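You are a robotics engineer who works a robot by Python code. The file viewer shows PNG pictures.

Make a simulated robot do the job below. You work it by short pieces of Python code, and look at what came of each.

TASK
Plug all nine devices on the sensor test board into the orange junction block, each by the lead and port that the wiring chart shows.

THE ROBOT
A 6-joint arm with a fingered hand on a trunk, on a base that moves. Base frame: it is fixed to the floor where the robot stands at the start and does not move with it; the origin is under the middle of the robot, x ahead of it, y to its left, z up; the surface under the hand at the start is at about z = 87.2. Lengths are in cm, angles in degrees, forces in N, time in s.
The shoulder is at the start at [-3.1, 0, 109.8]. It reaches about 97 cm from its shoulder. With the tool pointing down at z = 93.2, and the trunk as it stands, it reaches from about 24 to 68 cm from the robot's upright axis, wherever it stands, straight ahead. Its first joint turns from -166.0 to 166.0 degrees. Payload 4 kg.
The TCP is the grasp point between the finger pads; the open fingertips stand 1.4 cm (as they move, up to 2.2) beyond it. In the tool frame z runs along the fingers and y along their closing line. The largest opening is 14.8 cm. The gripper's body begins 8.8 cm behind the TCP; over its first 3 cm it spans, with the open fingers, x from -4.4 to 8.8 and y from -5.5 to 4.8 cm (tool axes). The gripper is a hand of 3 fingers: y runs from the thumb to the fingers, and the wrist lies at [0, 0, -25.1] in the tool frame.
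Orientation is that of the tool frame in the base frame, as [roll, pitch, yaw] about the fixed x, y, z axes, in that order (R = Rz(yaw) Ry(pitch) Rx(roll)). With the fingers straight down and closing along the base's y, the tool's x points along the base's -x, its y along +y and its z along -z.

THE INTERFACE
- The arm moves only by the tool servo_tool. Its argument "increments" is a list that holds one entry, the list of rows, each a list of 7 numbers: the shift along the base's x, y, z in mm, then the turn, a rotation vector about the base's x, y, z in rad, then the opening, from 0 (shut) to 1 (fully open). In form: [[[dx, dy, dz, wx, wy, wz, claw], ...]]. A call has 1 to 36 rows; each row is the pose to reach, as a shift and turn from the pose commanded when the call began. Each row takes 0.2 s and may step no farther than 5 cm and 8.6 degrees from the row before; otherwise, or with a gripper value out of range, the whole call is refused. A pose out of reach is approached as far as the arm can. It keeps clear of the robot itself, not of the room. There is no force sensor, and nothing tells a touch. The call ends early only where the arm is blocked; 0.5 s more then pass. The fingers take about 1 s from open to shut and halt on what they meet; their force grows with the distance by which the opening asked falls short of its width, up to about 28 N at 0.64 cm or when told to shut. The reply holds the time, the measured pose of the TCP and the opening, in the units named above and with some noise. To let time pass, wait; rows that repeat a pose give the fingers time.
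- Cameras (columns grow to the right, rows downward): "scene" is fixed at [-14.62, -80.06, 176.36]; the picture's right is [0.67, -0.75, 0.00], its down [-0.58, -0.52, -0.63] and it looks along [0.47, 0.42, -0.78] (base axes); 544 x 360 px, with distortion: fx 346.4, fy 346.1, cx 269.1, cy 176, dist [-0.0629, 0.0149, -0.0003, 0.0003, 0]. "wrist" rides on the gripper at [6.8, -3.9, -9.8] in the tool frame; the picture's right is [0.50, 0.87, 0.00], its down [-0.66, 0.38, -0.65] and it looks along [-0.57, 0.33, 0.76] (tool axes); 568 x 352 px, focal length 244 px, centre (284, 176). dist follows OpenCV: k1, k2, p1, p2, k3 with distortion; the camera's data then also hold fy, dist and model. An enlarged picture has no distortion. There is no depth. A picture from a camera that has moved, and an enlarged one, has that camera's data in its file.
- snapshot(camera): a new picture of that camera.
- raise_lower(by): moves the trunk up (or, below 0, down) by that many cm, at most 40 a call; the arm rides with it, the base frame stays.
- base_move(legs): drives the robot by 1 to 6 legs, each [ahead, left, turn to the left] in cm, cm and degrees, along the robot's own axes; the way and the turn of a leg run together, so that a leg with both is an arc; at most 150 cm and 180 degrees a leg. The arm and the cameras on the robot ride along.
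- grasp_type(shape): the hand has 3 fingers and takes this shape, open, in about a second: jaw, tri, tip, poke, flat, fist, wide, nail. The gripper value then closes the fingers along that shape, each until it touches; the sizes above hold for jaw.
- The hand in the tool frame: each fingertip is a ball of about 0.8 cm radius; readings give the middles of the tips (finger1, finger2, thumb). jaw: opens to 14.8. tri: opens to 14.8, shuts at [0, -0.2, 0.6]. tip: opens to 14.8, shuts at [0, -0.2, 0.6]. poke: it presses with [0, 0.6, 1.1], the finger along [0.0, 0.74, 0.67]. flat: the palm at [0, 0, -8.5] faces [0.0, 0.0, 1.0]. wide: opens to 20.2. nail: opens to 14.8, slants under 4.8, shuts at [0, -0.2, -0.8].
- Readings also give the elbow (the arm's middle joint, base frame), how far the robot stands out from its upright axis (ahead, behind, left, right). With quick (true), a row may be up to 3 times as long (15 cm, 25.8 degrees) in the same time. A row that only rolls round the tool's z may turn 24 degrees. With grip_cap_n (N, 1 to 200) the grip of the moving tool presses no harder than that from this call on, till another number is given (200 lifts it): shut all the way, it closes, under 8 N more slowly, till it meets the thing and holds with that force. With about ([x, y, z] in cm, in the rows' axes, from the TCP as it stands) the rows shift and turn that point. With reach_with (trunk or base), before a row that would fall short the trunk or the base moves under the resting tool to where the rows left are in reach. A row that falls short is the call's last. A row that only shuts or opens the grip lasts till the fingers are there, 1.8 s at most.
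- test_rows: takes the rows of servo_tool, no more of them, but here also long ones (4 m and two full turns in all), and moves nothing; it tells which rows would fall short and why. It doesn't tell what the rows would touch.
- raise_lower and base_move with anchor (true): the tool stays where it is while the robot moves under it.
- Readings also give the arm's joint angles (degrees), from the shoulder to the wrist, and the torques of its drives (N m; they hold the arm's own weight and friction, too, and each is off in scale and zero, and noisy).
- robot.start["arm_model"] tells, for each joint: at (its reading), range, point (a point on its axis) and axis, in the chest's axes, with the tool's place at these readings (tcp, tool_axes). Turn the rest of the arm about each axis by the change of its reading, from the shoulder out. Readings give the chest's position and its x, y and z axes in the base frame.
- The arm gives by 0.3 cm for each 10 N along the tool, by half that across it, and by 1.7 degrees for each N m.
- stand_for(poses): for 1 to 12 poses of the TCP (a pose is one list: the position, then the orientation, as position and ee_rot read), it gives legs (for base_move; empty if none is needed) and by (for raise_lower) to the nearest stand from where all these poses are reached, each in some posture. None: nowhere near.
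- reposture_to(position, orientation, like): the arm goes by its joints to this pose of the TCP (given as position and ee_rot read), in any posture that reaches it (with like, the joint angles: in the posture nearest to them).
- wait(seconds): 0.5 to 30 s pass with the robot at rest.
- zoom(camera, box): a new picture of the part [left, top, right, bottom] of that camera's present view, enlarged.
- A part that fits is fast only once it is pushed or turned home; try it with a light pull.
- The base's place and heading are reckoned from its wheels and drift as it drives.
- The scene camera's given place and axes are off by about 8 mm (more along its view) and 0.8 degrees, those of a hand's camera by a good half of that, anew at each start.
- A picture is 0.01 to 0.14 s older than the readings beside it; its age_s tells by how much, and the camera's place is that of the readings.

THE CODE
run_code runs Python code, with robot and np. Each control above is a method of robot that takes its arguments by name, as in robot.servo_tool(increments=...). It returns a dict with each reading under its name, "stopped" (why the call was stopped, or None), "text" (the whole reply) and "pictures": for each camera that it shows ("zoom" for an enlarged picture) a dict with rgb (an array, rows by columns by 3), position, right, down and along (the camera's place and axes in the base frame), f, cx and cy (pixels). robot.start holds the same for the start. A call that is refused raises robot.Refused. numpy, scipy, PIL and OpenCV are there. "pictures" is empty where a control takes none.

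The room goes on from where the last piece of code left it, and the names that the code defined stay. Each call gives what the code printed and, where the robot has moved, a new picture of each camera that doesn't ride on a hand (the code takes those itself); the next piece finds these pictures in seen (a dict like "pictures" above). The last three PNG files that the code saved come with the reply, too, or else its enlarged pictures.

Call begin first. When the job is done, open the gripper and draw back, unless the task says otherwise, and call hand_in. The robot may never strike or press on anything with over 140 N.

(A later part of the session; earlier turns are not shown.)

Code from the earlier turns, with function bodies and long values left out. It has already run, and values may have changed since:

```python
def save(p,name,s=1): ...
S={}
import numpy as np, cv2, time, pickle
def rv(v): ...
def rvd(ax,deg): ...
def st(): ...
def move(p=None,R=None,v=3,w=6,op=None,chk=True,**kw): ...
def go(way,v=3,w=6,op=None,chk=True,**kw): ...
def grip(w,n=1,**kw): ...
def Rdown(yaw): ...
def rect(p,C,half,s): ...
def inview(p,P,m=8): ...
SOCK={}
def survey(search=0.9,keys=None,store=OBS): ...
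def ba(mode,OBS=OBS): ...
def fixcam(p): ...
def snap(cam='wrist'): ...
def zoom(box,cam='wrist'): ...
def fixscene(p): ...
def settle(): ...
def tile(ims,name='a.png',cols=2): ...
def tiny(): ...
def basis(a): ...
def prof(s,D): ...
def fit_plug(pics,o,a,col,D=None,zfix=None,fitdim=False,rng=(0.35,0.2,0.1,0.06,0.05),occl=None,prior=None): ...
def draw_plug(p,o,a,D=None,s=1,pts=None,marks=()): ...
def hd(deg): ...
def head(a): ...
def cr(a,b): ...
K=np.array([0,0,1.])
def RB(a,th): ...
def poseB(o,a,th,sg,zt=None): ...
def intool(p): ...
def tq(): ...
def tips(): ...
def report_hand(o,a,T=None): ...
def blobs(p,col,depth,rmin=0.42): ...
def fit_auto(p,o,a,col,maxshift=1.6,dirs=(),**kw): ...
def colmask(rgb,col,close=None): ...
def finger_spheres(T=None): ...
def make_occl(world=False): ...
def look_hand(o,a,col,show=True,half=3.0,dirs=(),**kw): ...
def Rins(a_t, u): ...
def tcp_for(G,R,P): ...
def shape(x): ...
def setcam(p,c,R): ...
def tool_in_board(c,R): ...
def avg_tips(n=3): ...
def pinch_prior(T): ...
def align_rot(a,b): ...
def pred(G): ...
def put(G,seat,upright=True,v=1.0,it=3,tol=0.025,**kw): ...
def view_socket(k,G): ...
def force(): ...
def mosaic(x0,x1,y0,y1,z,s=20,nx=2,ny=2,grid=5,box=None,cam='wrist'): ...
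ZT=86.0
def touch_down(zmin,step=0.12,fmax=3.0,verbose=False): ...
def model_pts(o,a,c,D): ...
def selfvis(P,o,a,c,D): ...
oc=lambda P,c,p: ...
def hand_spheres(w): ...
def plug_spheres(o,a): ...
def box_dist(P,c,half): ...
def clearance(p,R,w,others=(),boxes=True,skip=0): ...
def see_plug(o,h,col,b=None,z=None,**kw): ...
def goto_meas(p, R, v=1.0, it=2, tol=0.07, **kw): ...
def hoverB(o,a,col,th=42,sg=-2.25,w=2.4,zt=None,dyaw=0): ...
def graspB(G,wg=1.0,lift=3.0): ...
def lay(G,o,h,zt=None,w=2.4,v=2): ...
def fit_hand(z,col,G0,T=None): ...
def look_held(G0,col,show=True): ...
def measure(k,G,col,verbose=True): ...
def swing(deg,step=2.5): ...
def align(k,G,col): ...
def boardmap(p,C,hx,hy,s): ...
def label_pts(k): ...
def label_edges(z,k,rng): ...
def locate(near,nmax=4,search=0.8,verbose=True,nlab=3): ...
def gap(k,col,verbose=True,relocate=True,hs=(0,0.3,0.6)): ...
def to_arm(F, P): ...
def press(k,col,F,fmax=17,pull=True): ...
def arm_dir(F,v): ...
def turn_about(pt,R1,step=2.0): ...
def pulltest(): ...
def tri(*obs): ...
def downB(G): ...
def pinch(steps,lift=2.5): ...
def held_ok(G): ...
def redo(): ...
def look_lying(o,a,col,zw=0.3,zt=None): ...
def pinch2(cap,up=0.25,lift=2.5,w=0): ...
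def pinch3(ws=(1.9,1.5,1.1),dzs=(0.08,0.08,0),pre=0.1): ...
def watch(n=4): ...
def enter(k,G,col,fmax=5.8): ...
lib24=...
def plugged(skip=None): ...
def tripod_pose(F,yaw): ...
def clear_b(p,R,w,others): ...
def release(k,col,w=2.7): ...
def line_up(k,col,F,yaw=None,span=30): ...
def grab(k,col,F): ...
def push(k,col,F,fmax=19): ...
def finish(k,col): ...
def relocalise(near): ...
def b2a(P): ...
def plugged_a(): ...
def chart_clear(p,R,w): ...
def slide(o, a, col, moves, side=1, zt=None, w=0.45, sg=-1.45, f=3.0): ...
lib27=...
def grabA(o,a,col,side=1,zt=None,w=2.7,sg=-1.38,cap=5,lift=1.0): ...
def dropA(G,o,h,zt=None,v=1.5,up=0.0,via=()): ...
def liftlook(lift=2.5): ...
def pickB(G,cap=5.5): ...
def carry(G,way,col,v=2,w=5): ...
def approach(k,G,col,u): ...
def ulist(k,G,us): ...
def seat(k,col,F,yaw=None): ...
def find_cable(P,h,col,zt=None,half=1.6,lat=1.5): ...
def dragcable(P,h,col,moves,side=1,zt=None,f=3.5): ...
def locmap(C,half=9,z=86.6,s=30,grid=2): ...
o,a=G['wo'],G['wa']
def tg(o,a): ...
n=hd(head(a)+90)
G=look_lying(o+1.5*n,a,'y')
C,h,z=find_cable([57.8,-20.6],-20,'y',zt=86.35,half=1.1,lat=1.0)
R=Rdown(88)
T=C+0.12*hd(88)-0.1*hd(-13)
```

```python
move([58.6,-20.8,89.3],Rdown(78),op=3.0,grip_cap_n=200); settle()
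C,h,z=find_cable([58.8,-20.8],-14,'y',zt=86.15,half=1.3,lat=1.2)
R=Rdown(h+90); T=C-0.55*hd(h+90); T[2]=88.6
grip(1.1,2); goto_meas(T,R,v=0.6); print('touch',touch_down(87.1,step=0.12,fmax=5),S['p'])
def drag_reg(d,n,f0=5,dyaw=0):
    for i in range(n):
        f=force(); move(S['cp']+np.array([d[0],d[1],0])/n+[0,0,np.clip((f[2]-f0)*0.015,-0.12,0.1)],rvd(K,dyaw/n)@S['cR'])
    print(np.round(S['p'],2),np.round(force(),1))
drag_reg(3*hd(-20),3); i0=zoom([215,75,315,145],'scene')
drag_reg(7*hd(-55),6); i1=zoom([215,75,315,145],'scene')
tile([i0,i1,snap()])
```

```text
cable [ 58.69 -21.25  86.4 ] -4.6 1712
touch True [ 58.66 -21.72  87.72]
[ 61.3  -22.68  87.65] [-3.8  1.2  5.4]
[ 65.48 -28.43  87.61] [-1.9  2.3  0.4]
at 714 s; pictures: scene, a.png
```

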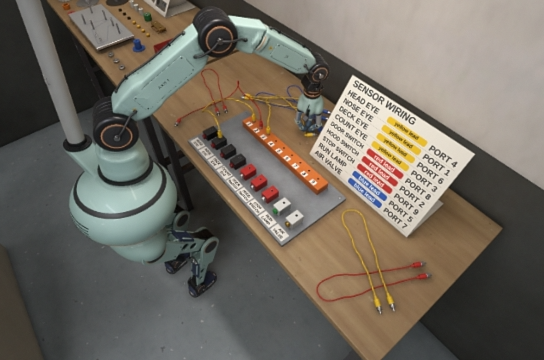

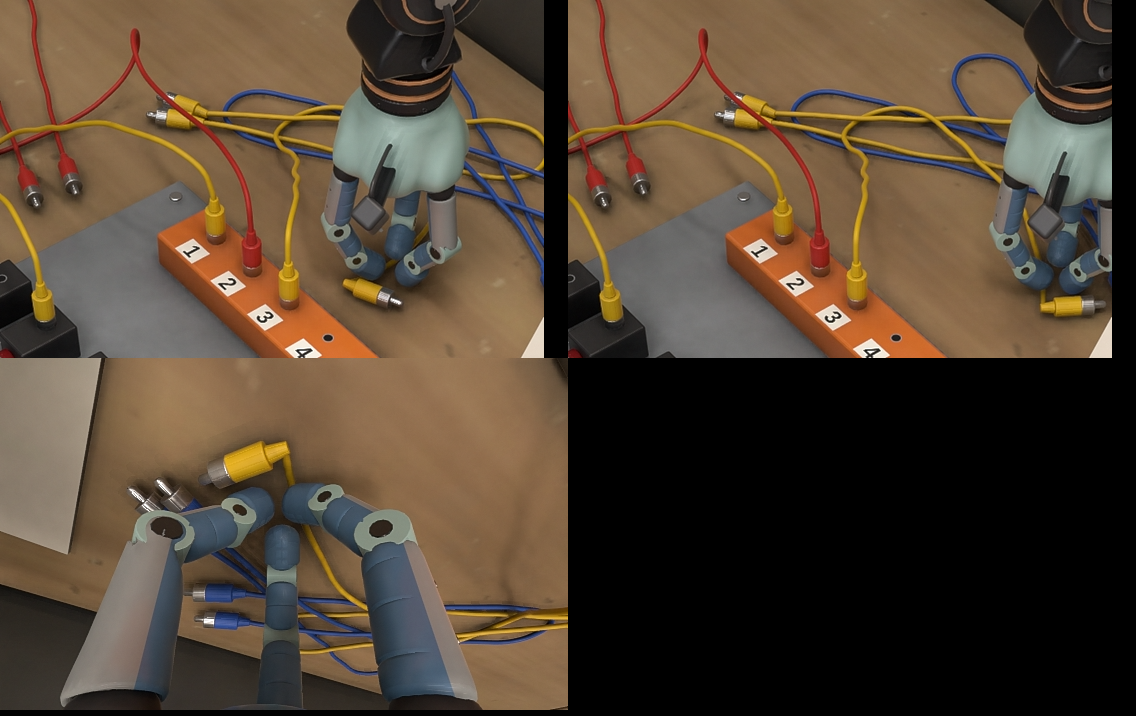

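```python
move(S['cp']+[0,0,1.0],None,v=0.2); move(S['cp']+[-3,2,9],None,op=9); settle()
tile([zoom([215,75,345,165],'scene'),locmap([62,-29],9,s=26,grid=2)])
```

```text
at 717 s; pictures: scene, a.png
```

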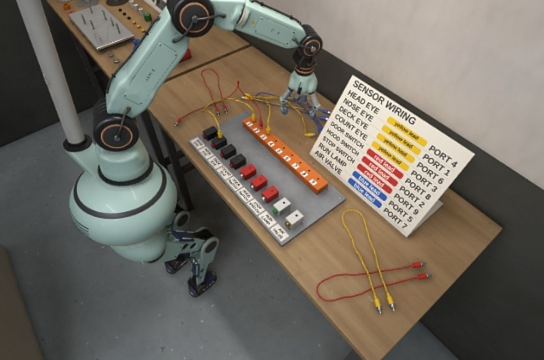

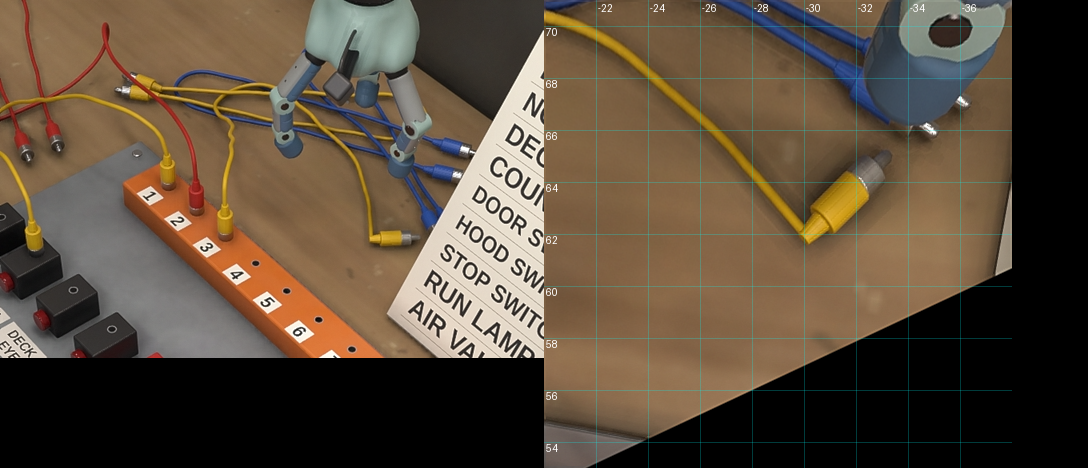

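```python
src=lib27.replace("cap=5,lift=1.0):","cap=5,lift=1.0,lean=np.eye(3)):").replace("return P,Rdown(head(a)+90*side)","return P-(lean@-K+K)*0.8,lean@Rdown(head(a)+90*side)").replace("move(P+[0,0,6],R,op=w","print('chart',chart_clear(P,R,w)); move(P+[0,0,6],R,op=w")
exec(src); open('lib27.py','w').write(src)
Yb=see_plug([64.4,-32.6],-45,'y')
go([([62,-22,104],Rdown(60)),(None,Rdown(-30)),(None,Rdown(-135))],w=8,op=2.7)
lean=rvd([1,0,0],-7); print(lean@-K)
G=grabA(Yb['o'],Yb['a'],'y',side=-1,lean=lean); tile([G['im0'],G['im']])
```

```text
plug [ 64.43 -32.6   86.68] head -44.8 inl 92 111
[ 0.    -0.122 -0.993]
chart 0.06
lying [ 64.77 -32.49  86.66] head -45.5 az 0.0 inl 82 98
touch True [0.06 0.05 0.26]
grabA 1.71 [ 0.93  0.66  0.38 -1.08  0.75  0.48  0.   -1.72  0.58]
inl 72 85 plug o [ 1.856 -0.745  1.324] a [ 0.989 -0.052  0.138] tilt 82.1 | tips s [-0.812 -3.105 -1.888] dist [1.498 1.291 1.176]
at 735 s; pictures: scene, a.png
```

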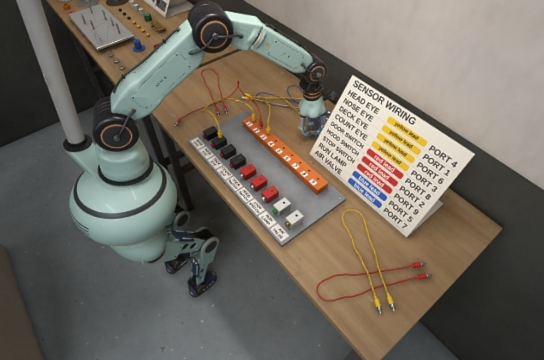

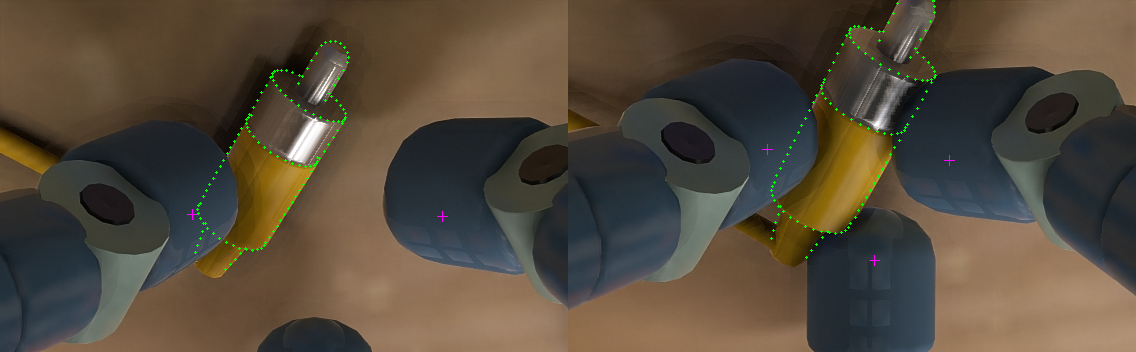

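```python
st(); move(S['cp']+[-1.5,3,0.3],None,v=1)
S['zA']=1.78
ob=dropA(G,[62.0,-29.5],-103); Gb=look_lying(ob,hd(-103),'y'); st()
p,R=poseB(Gb['wo'],Gb['wa'],39,-2.15); print(clearance(p,R,2.4,plugged_a()),chart_clear(p,R,2.4))
tile([Gb['im'],zoom([215,75,345,165],'scene')])
```

```text
p [63.47, -31.75, 88.64] rot [174.9, -5.0, -45.1] w 1.7 q [28.9, 40.7, 0.0, 79.3, -2.7, 48.8, 108.5] t 734.7 stop None
lying [ 61.94 -29.71  86.74] head -96.0 az -0.0 inl 108 118
p [61.6, -27.5, 90.31] rot [-180.0, 0.0, -102.9] w 2.76 q [29.0, 36.2, 0.0, 84.9, 5.6, 51.2, 160.6] t 742.3 stop None
{'pl0': 17.87, 'pl1': 6.36, 'pl2': 4.27, 'pl3': 4.07, 'board': 1.86, 'blk': 4.95} 7.13
at 742 s; pictures: scene, a.png
```

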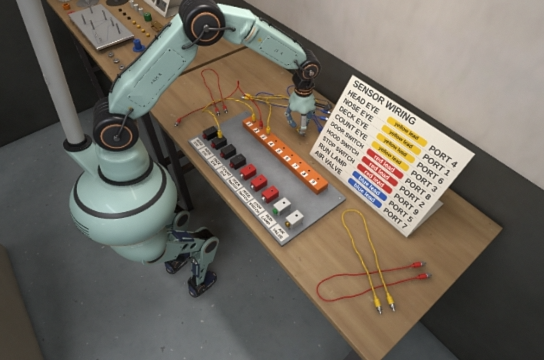

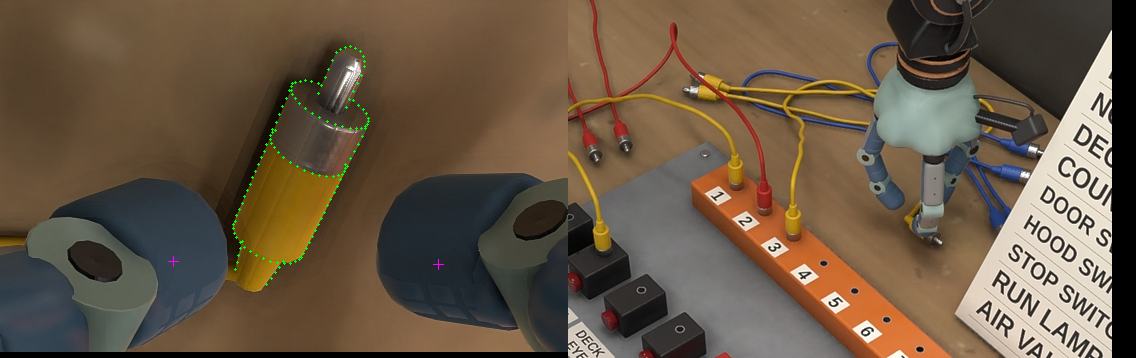

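```python
go([([63,-22,104],Rdown(-170)),(None,Rdown(-90)),(None,Rdown(0)),([64,-24,102],Rdown(84))],w=8,op=2.4)
p,R=poseB(Gb['wo'],Gb['wa'],39,-2.15)
go([(p+[4,0,9],R),(p+[3,0,6],R)],v=2)
G=hoverB(Gb['wo'],Gb['wa'],'y',th=39,sg=-2.15); st(); tile([G['im'],G['b'],zoom([215,65,345,155],'scene')])
```

```text
lying [ 61.69 -29.86  86.7 ] head -96.9 az 0.0 inl 58 63
p [62.04, -27.63, 90.28] rot [-129.0, -0.2, 174.0] w 2.44 q [8.7, 40.1, 0.0, 94.6, -64.8, 57.3, -45.1] t 755.6 stop None
at 756 s; pictures: scene, a.png
```

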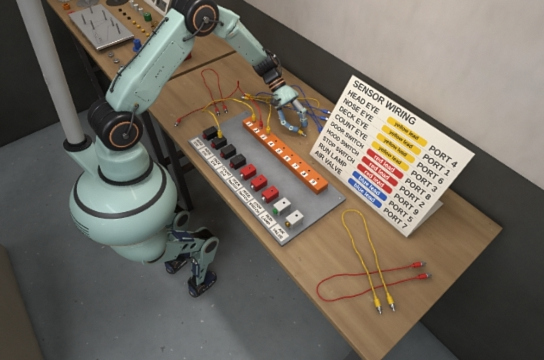

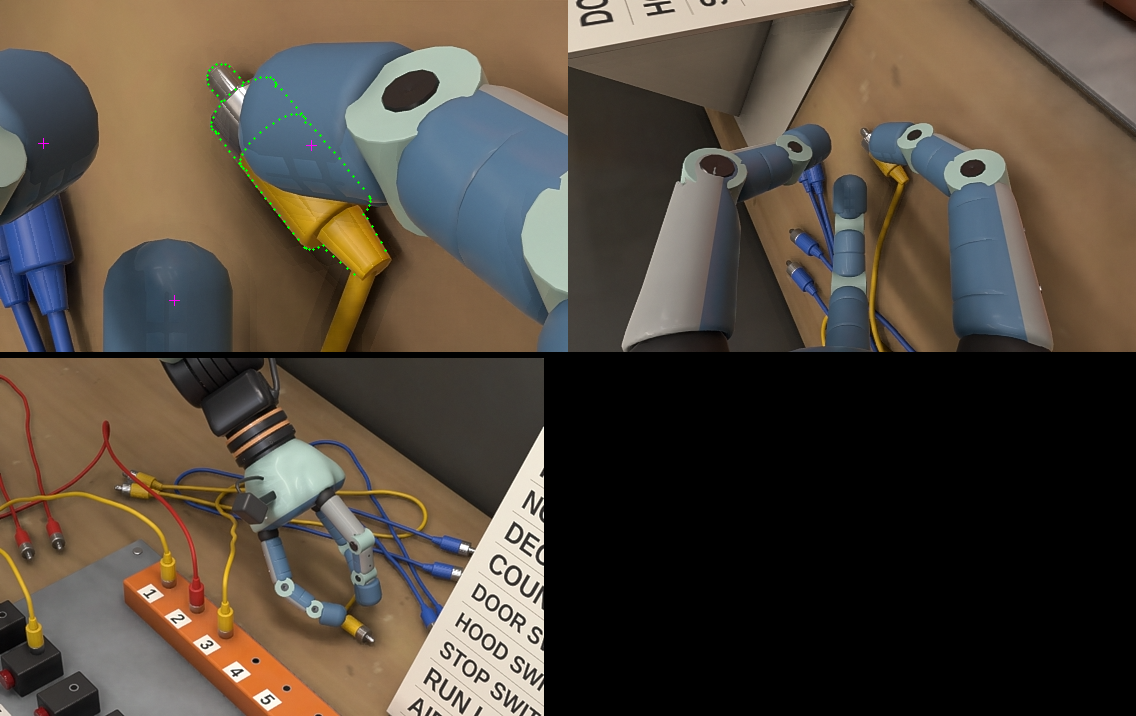

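```python
G=pickB(G); i0=G['im']; ulist('D4',G,[-100,-115,-130,-145,-160])
R=Rins(G['a'],-122)
G=carry(G,[(S['cp']+[2,2,8],None),([62,-20,106],Rdown(75)),([52,-14,107],Rdown(65)),(tcp_for(G,R,[40,-19,102]),R)],'y')
tile([i0,G['im'],G['b'],zoom([170,55,345,175],'scene')])
```

```text
lying [ 61.71 -29.85  86.76] head -96.4 az -0.0 inl 85 95
touch True rel [-0.04  0.02 -0.03] dz 0.0 [0.7 0.4 2.9]
pinch 1.2 [ 1.33  0.71  0.62 -1.25  0.67  0.58  0.06 -1.28  0.46]
   up 1.15 [ 1.21  0.65  0.53 -1.25  0.71  0.7  -0.01 -1.46  0.58]
inl 55 64 spread 0.0 plug o [ 0.036 -0.419  2.583] a [ 0.024 -0.591  0.807] tilt 36.2 | tips s [-2.259 -2.216 -1.002] dist [1.277 1.25  2.023]
   held: s -2.24 off 0.28 colour 1.00
-100 plugs 10.28 chart 21.49 q [  61.   26.    0.  118.   33.   67. -165.] 0.0
-115 plugs 9.97 chart 21.61 q [  65.   23.    0.  124.   41.   62. -161.] 0.0
-130 plugs 9.58 chart 22.04 q [  68.   20.    0.  130.   50.   57. -158.] 0.0
-145 plugs 9.07 chart 22.73 q [  70.   17.    0.  138.   61.   52. -156.] 0.0
-160 plugs 8.32 chart 23.62 q [  70.   13.    0.  145.   74.   47. -156.] 0.0
  tilt 36 63 65   held: s -2.19 off 0.25 colour 1.00
  tilt 37 59 66   held: s -2.23 off 0.33 colour 1.00
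  tilt 38 55 58   held: s -2.17 off 0.28 colour 1.00
  tilt 39 64 66   held: s -2.24 off 0.26 colour 1.00
at 778 s; pictures: scene, a.png
```

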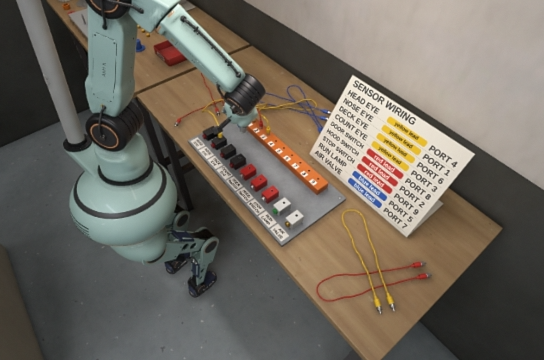

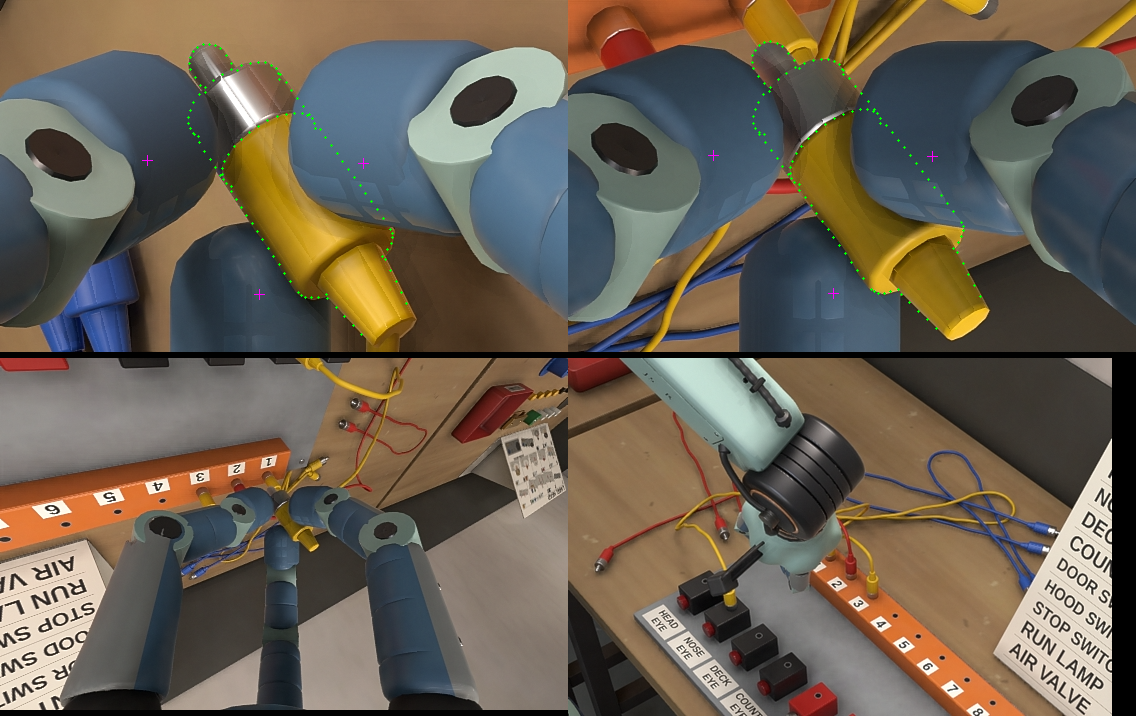

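```python
move(tcp_for(G,R,b2a(SOCK['D4'])+[0,0,7]),R,v=2)
G=approach('D4',G,'y',-122); i0=view_socket('D4',G); b0=G['b']
ok=enter('D4',G,'y'); F=gap('D4','y',hs=(0.3,0.5,0.7)); i1=F['im']
tile([i0,i1,b0,zoom([170,55,345,175],'scene')])
```

```text
rings ['D4', 'D5', 'D3', 'P4'] labels ['P4', 'P3'] 42 rot [-0.04 -0.1  -0.06] shift [-0.06 -0.16  0.19] res 0.2
inl 62 65 spread 0.0 plug o [ 0.043 -0.419  2.529] a [-0.002 -0.627  0.779] tilt 38.9 | tips s [-2.213 -2.179 -0.865] dist [1.208 1.234 2.034]
  seat [-0.027 -0.114  3.073] tip [-0.022 -0.125  2.323] axis [ 0.007 -0.014 -1.   ]
rings ['D4', 'D5', 'D3', 'P4'] labels ['P4', 'P5'] 46 rot [-0.03 -0.09 -0.04] shift [ 0.05 -0.04  0.06] res 0.2
inl 60 65 spread 0.0 plug o [-0.03  -0.386  2.596] a [-0.001 -0.625  0.78 ] tilt 38.7 | tips s [-2.245 -2.318 -0.901] dist [1.298 1.299 2.099]
  seat [0.28  0.167 1.984] tip [0.284 0.171 1.234] axis [ 0.005  0.005 -1.   ]
rings ['D4', 'D3', 'D6', 'P4'] labels ['P4', 'P5'] 52 rot [-0.04 -0.11  0.01] shift [-0.03 -0.09  0.15] res 0.2
inl 53 64 spread 0.01 plug o [-0.067 -0.393  2.647] a [ 0.014 -0.644  0.765] tilt 40.1 | tips s [-2.197 -2.37  -0.894] dist [1.259 1.258 2.148]
  seat [-0.112  0.07   1.502] tip [-0.127  0.065  0.752] axis [-0.021 -0.007 -1.   ]
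   held: s -2.28 off 0.47 colour 1.00
start [-0.02 -0.03] 1.29
   [0.01 0.01] 0.66 [0.9 0.1 0.2]
   [0.02 0.01] 0.61 [0.3 0.4 1.7]
   [-0.01 -0.06] 0.45 [ 0.8 -0.1  2.9]
   [-0.06 -0.03] 0.38 [0.8 0.1 4. ]
   [-0.14 -0.03] 0.2 [ 1.1 -0.   4.7]
rings ['D3', 'D6', 'P4', 'P5'] labels ['P4', 'P5'] 56 rot [ 0.01 -0.09 -0.02] shift [ 0.01 -0.09  0.18] res 0.2
gap D4 [-0.06  0.01  0.57] axis [ 0.08 -0.   -1.  ] inl 43 50 [(0.57, 43), (0.58, 43), (0.58, 43), (0.77, 32)]
at 792 s; pictures: scene, a.png
```

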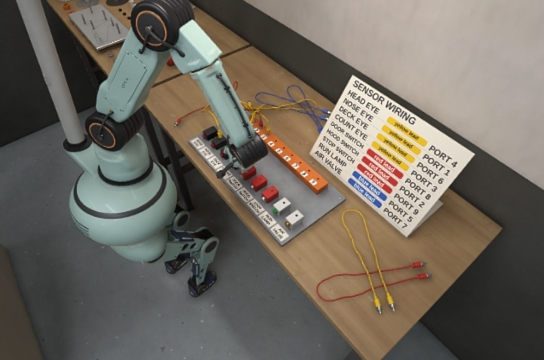

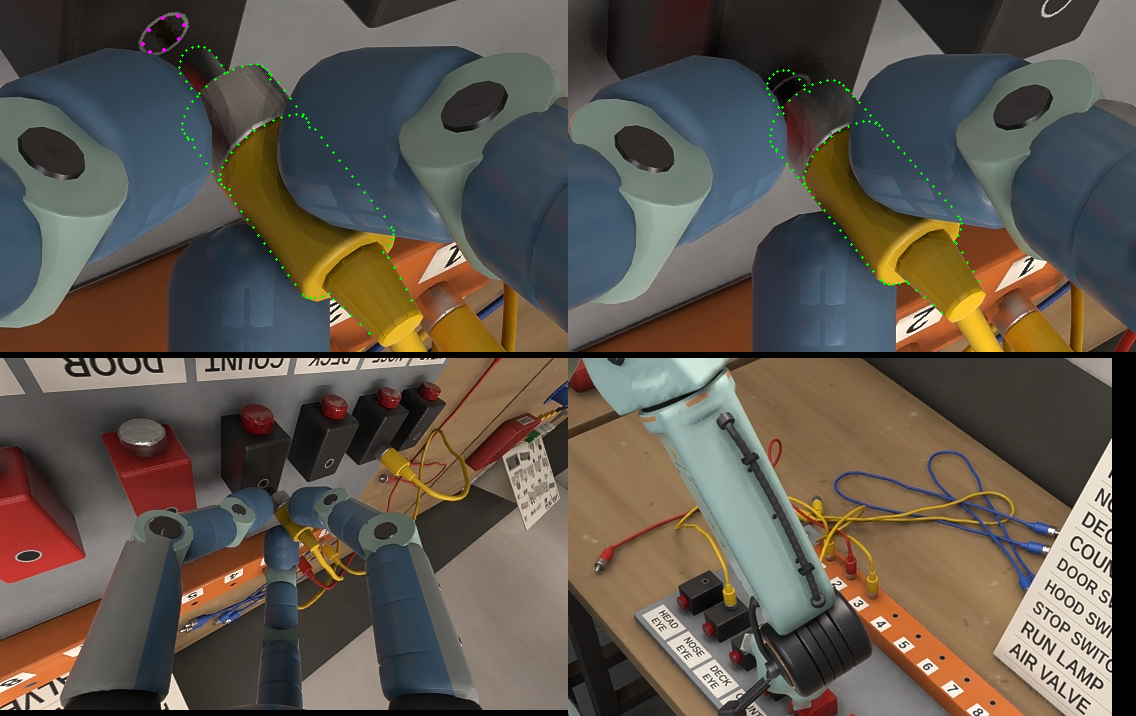

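```python
F=release('D4','y'); i0=F['im']
if F['nin']<45 or F['gap']>0.85: tile([i0,S['locb']]); raise RuntimeError('check')
F=seat('D4','y',F); tile([i0]+F['ims'])
```

```text
rings ['D4', 'D3', 'D6', 'P4'] labels ['P4', 'P5'] 56 rot [-0.   -0.04 -0.02] shift [-0.07 -0.07  0.23] res 0.2
gap D4 [-0.    0.08  0.61] axis [ 0.   -0.1  -0.99] inl 81 87 [(0.42, 44), (0.61, 80), (0.61, 80), (0.61, 81)]
yaw 57 clear 0.5
rings ['D5', 'D6', 'P4', 'P5'] labels ['D4', 'D3', 'D2', 'P4', 'P5'] 114 rot [-0.05 -0.09  0.05] shift [0.03 0.05 0.17] res 0.2
gap D4 [0.04 0.06 0.45] axis [-0.06 -0.1  -0.99] inl 77 87 [(0.45, 77), (0.45, 77), (0.45, 74), (0.45, 75)]
   in tool [-0.   -0.14  0.72] [ 0.05 -0.03  1.  ]
grab 1.68 [ 1.02  0.57  0.39 -1.1   0.66  0.38 -0.05 -1.3   0.39]
gap D4 [ 0.05 -0.04  0.48] axis [-0.08  0.07 -0.99] inl 35 37 [(0.48, 35), (0.46, 34), (0.48, 33), (0.48, 33)]
   centre [ 0.15 -0.02  2.67]
push [(0.06, 3.4), (0.15, 7.0), (0.29, 9.6), (0.51, 10.3), (0.68, 9.8), (0.71, 10.8), (0.8, 19.3)] [ 0.1  0.6 19.3] [ 0.06  0.01 -0.78]
rings ['D5', 'D6', 'P4', 'P5'] labels ['D4', 'D3', 'D2', 'P4', 'P5'] 121 rot [-0.08 -0.06 -0.02] shift [ 0.08 -0.01  0.23] res 0.2
gap D4 [-0.01 -0.01  0.08] axis [ 0.05  0.04 -1.  ] inl 25 27 [(0.08, 24), (-0.0, 21), (0.9, 19), (0.08, 25), (-0.03, 24)]
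pull True [(0.03, 11.2), (0.07, 4.3), (0.08, 3.3), (0.11, 3.7), (0.2, -2.0), (0.23, -1.3), (0.21, -7.0)]
  back [2.4 0.8 4.2] 0.16
rings ['D6', 'D1', 'P4', 'P5'] labels ['D4', 'D3', 'D2', 'P4', 'P5'] 123 rot [-0.01 -0.14  0.02] shift [ 0.13 -0.01  0.16] res 0.3
gap D4 [-0.01  0.    0.01] axis [ 0.05  0.02 -1.  ] inl 73 78 [(0.01, 73), (0.04, 71), (0.02, 71), (0.01, 71)]
DONE D4
at 812 s; pictures: scene, a.png
```

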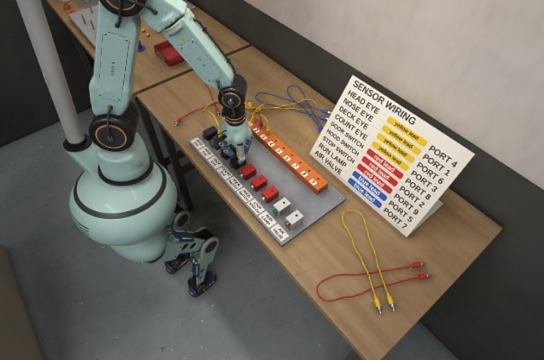

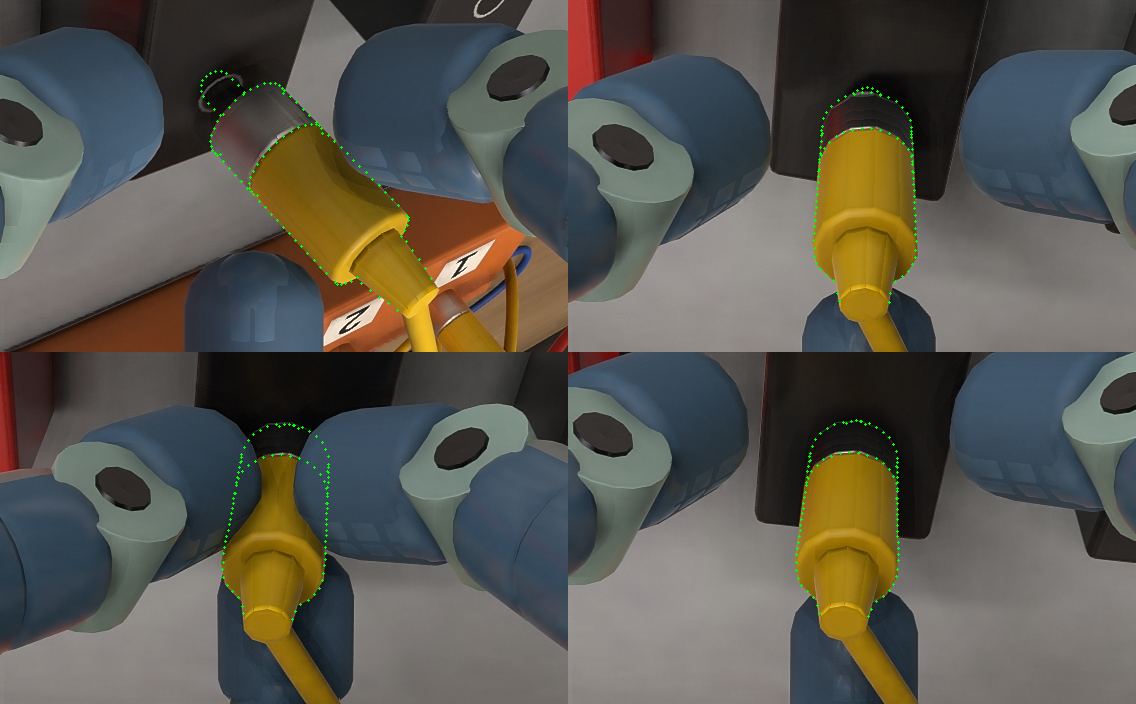

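```python
lib24=lib24.replace("e=0.5*F['ctr']+0.5*(F['o']-2.2*F['a']-SOCK[k]); e[2]=0","e=0.5*F['ctr']+0.2*(F['o']-2.2*F['a']-SOCK[k]); e[2]=0"); exec(lib24); open('lib24.py','w').write(lib24)
move(S['cp']+[0,0,13],None,v=1.5,op=4.5)
move([48,-12,120],rvd([0,1,0],12)@Rdown(60),op=14.8); settle()
mosaic(42,88,-42,16,86.6,s=19,nx=3,ny=2).save('b.png')
save(zoom([170,55,345,175],'scene'),'a.png',2)
```

```text
at 816 s; pictures: scene, b.png, a.png
```

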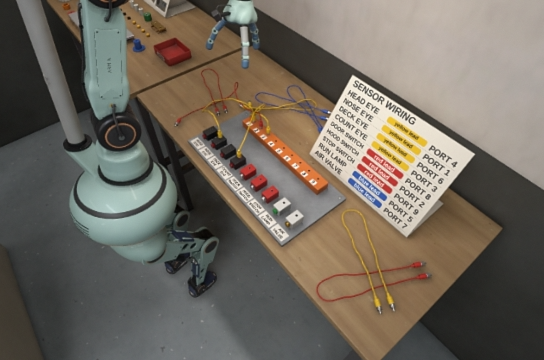

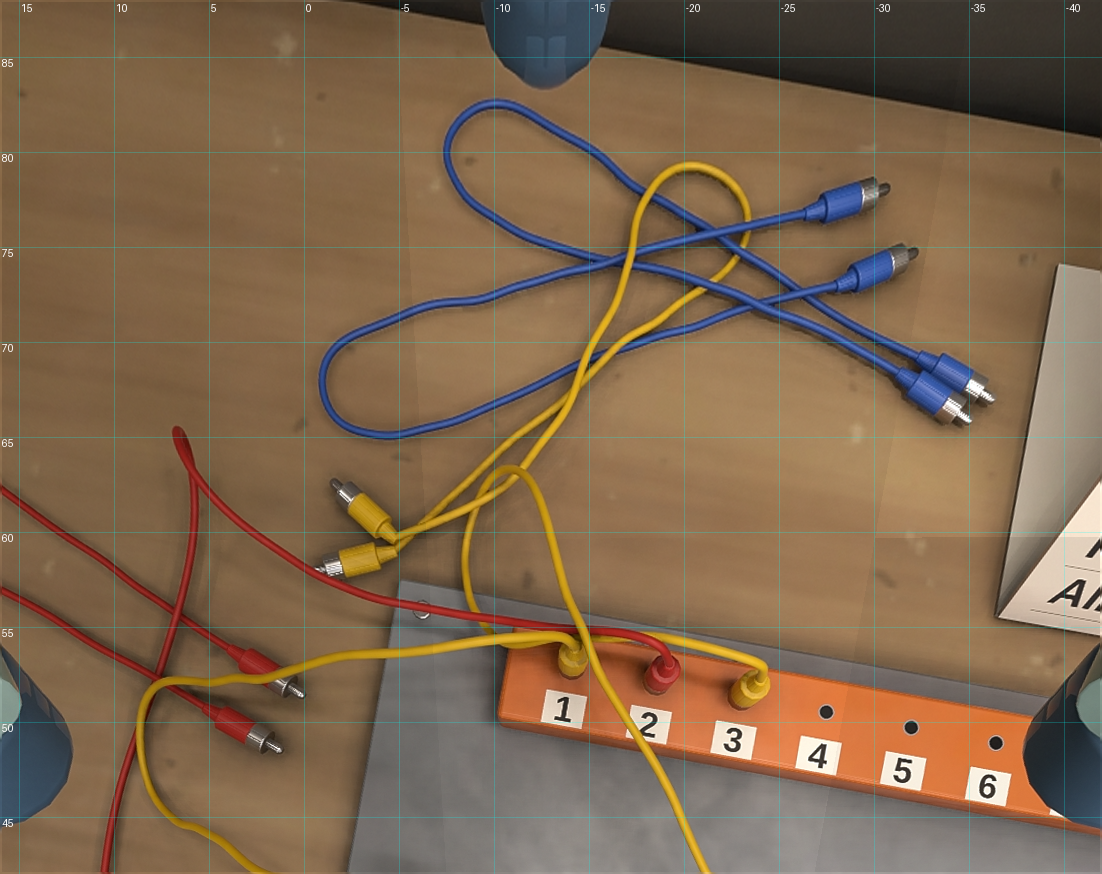

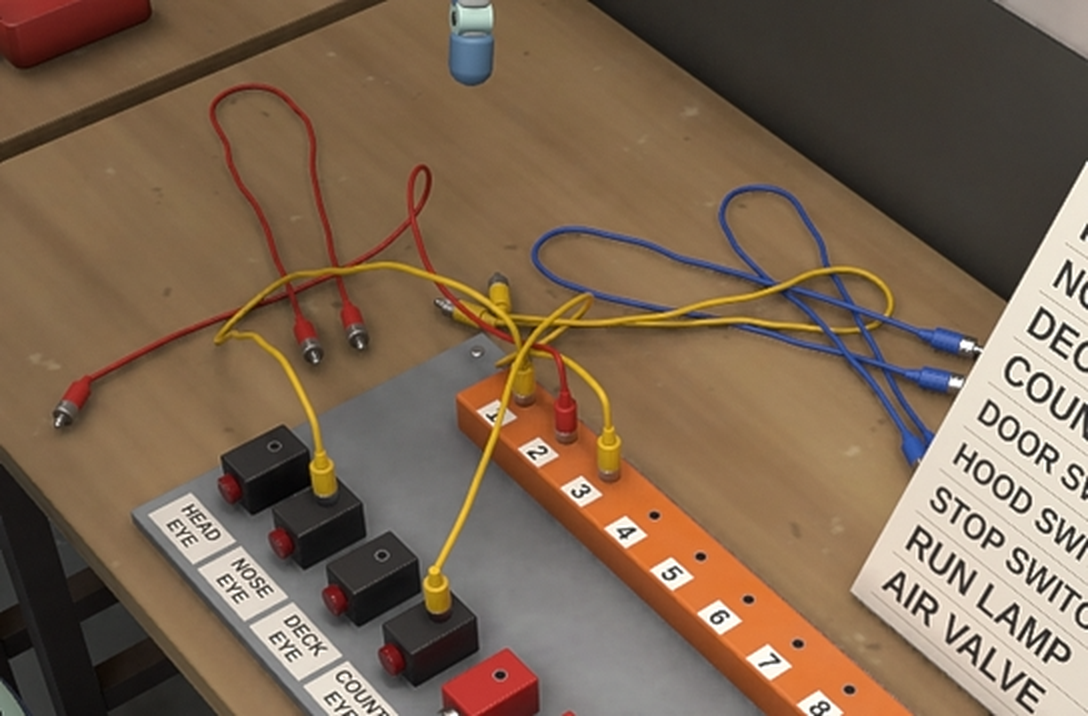

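```python
lib30=r'''
def drag_reg(d,n,f0=5,dyaw=0):
    for i in range(n):
        f=force(); move(S['cp']+np.array([d[0],d[1],0])/n+[0,0,np.clip((f[2]-f0)*0.02,-0.12,0.1)],rvd(K,dyaw/n)@S['cR'])
    print('drag',np.round(S['p'],2),np.round(force(),1))
def presscable(P,h,col,side=1,zc=0.25,lat=1.0,f=5,R0=None):
    R=Rdown(h+90*side); P=np.array([P[0],P[1],ZT])
    move(P+[0,0,8],R,op=3.2,w=8,grip_cap_n=200); move(P+[0,0,3.2],R,v=1.5); settle()
    C,h,z=find_cable(P,h,col,ZT+zc-0.25,half=1.3,lat=lat); R=Rdown(h+90*side); T=C-0.55*hd(h+90*side); T[2]=ZT+2.5+zc-0.25
    grip(1.1,2); goto_meas(T,R,v=0.6); print('touch',touch_down(ZT+1.1,step=0.12,fmax=f),S['p']); return z
'''
open('lib30.py','w').write(lib30); exec(lib30)
print(chart_clear(np.array([69.3,-29,87.7]),Rdown(-30),1.1),chart_clear(np.array([69.3,-29,87.7]),Rdown(150),1.1))
go([([62,-22,106],Rdown(20)),([68,-27,98],Rdown(-30))],w=8,op=3.2)
z=presscable([69.8,-28.8],60,'b',side=-1,zc=0.5,lat=0.8)
drag_reg(8*hd(160),7); i1=zoom([240,75,345,155],'scene'); i2=snap()
move(S['cp']+[0,0,1],None,v=0.3); move([64,-22,100],None,op=9); settle()
tile([z,i1,i2,locmap([67,-29],10,s=18)])
```

```text
3.55 -1.2
cable [ 69.79 -28.79  86.5 ] 61.3 1233
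touch True [ 69.39 -28.44  87.63]
drag [ 61.75 -25.68  87.59] [ 1.7 -0.9  7.2]
at 840 s; pictures: scene, a.png
```

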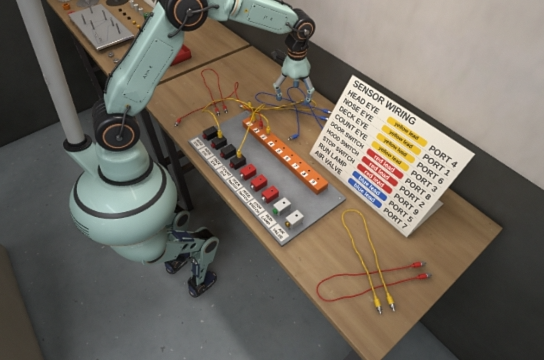

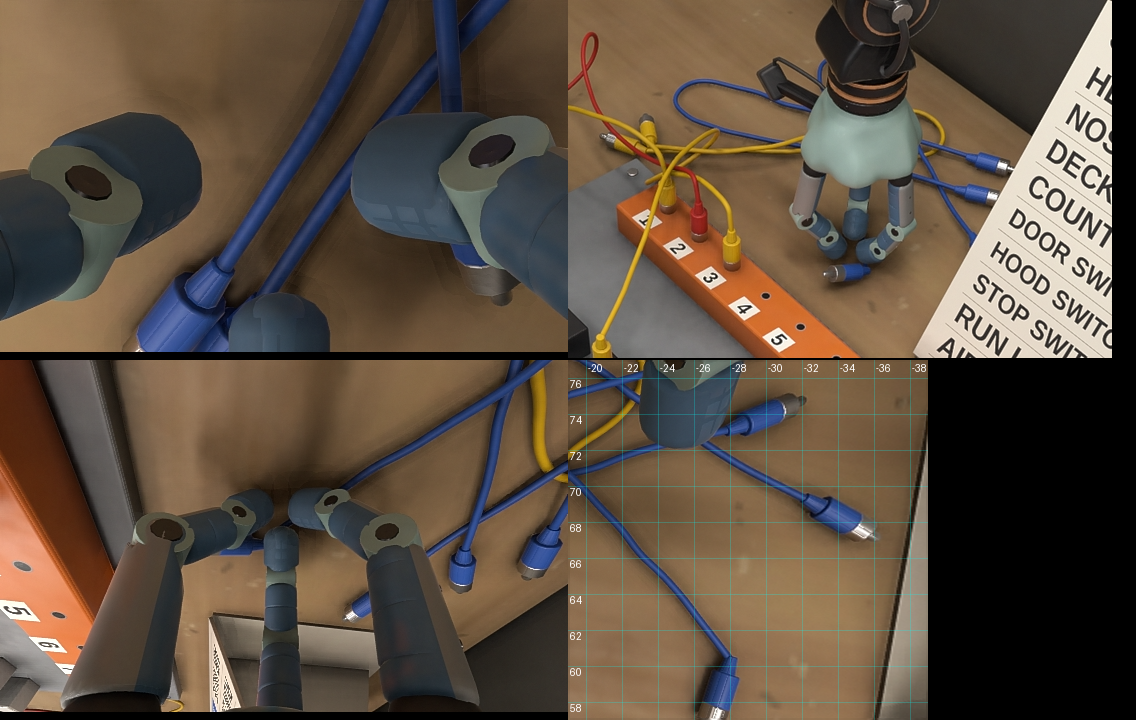

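```python
move([58,-25,99],Rdown(-103),w=8); settle()
Bp=see_plug([56.9,-27.1],168,'b'); i0=Bp['im']; assert Bp['nin']>70
G=grabA(Bp['o'],Bp['a'],'b',side=1); i1=G['im']; assert G['nin']>45
ob=dropA(G,[60.5,-29],-112); Gb=look_lying(ob,hd(-112),'b')
tile([i0,i1,Gb['im'],zoom([240,75,345,155],'scene')])
```

```text
plug [ 56.95 -26.92  86.67] head 162.0 inl 94 115
chart 4.33
lying [ 56.98 -26.88  86.62] head 162.5 az -0.0 inl 87 92
touch True [0.06 0.09 0.  ]
grabA 1.73 [ 1.38  0.89  0.52 -1.22  0.83  0.45  0.02 -1.66  0.59]
inl 64 71 plug o [-1.399 -0.604  0.947] a [-0.998 -0.055 -0.005] tilt 90.3 | tips s [-3.025 -0.255 -1.304] dist [1.329 1.507 1.239]
lying [ 59.99 -29.13  86.61] head -133.2 az -0.0 inl 72 79
at 861 s; pictures: scene, a.png
```

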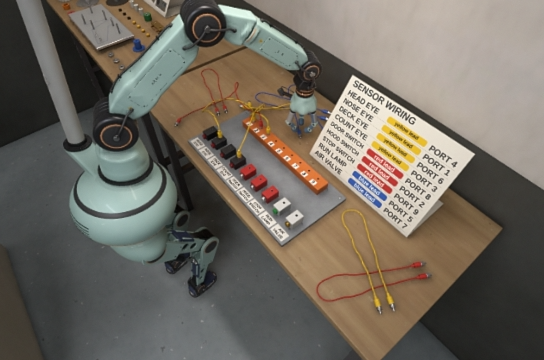

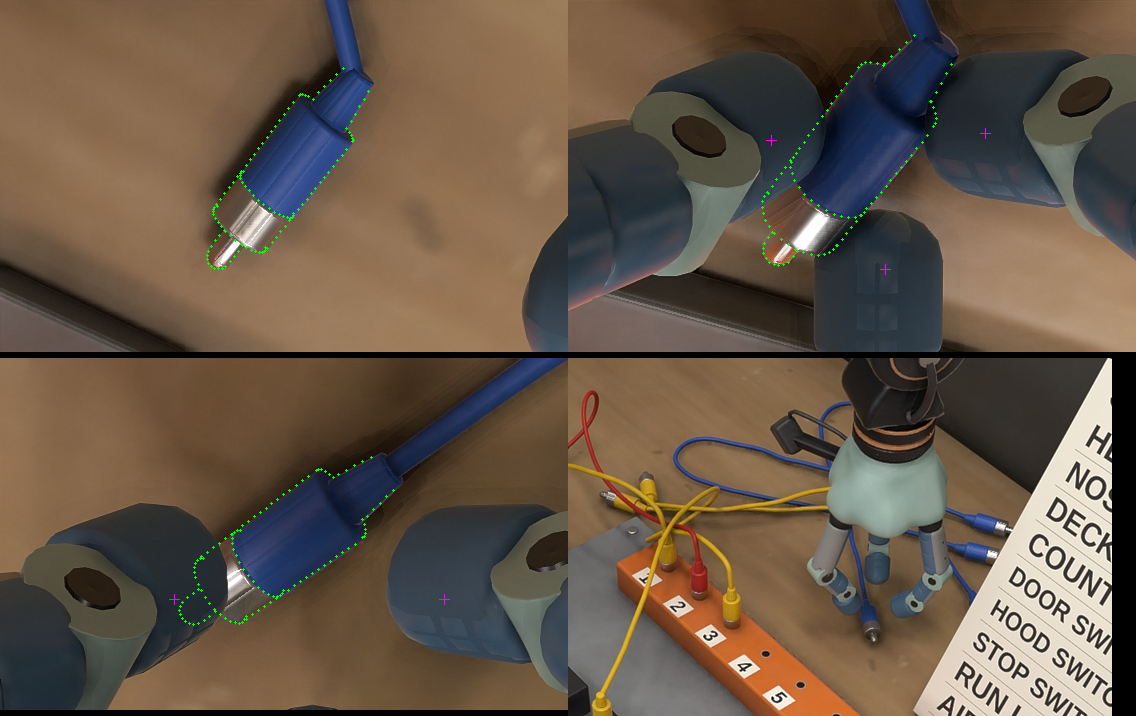

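```python
p,R=poseB(Gb['wo'],Gb['wa'],39,-2.15); print(clearance(p,R,2.4,plugged_a()),chart_clear(p,R,2.4))
go([([62,-25,98],Rdown(-10)),([63,-25,98],Rdown(45))],w=8,op=2.4)
G=hoverB(Gb['wo'],Gb['wa'],'b',th=39,sg=-2.15); i0=G['im']
G=pickB(G); i1=G['im']; ulist('P5',G,[-120,-135,-150,-165])
R=Rins(G['a'],-140)
G=carry(G,[(S['cp']+[-3,0,7],None),(tcp_for(G,R,b2a(SOCK['P5'])+[2,0,7]),R)],'b')
tile([i1,G['im'],G['b'],zoom([215,65,345,165],'scene')])
```

```text
{'pl0': 20.74, 'pl1': 21.84, 'pl2': 7.5, 'pl3': 7.11, 'pl4': 8.41, 'board': 4.58, 'blk': 7.76} 7.39
lying [ 60.04 -29.09  86.66] head -133.0 az -0.0 inl 49 56
lying [ 59.91 -29.28  86.75] head -133.2 az -0.0 inl 87 91
touch True rel [-0.03  0.09 -0.19] dz 0.04 [0.4 0.  3.6]
pinch 1.37 [ 1.17  0.59  0.47 -1.33  0.65  0.43  0.03 -1.07  0.4 ]
   up 1.08 [ 1.25  0.57  0.66 -1.32  0.69  0.56 -0.05 -1.45  0.61]
inl 66 68 spread 0.14 plug o [-0.035 -0.33   2.566] a [-0.001 -0.59   0.807] tilt 36.2 | tips s [-2.071 -2.22  -0.917] dist [1.343 1.337 2.058]
   held: s -2.15 off 0.38 colour 0.92
-120 plugs 6.98 chart 7.21 q [  56.   36.    0.   96.   42.   69. -142.] 0.0
-135 plugs 6.58 chart 7.89 q [  58.   31.    0.  105.   51.   61. -138.] 0.0
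-150 plugs 6.14 chart 8.81 q [  58.   27.    0.  114.   60.   53. -134.] 0.0
-165 plugs 4.23 chart 9.29 q [  57.   23.    0.  122.   72.   44. -132.] 0.0
  tilt 37 59 66   held: s -2.15 off 0.19 colour 0.59
Traceback (most recent call last):
  File "code114", line 7, in <module>
    G=carry(G,[(S['cp']+[-3,0,7],None),(tcp_for(G,R,b2a(SOCK['P5'])+[2,0,7]),R)],'b')
RuntimeError: plug not held
at 885 s; pictures: scene, a.png
```

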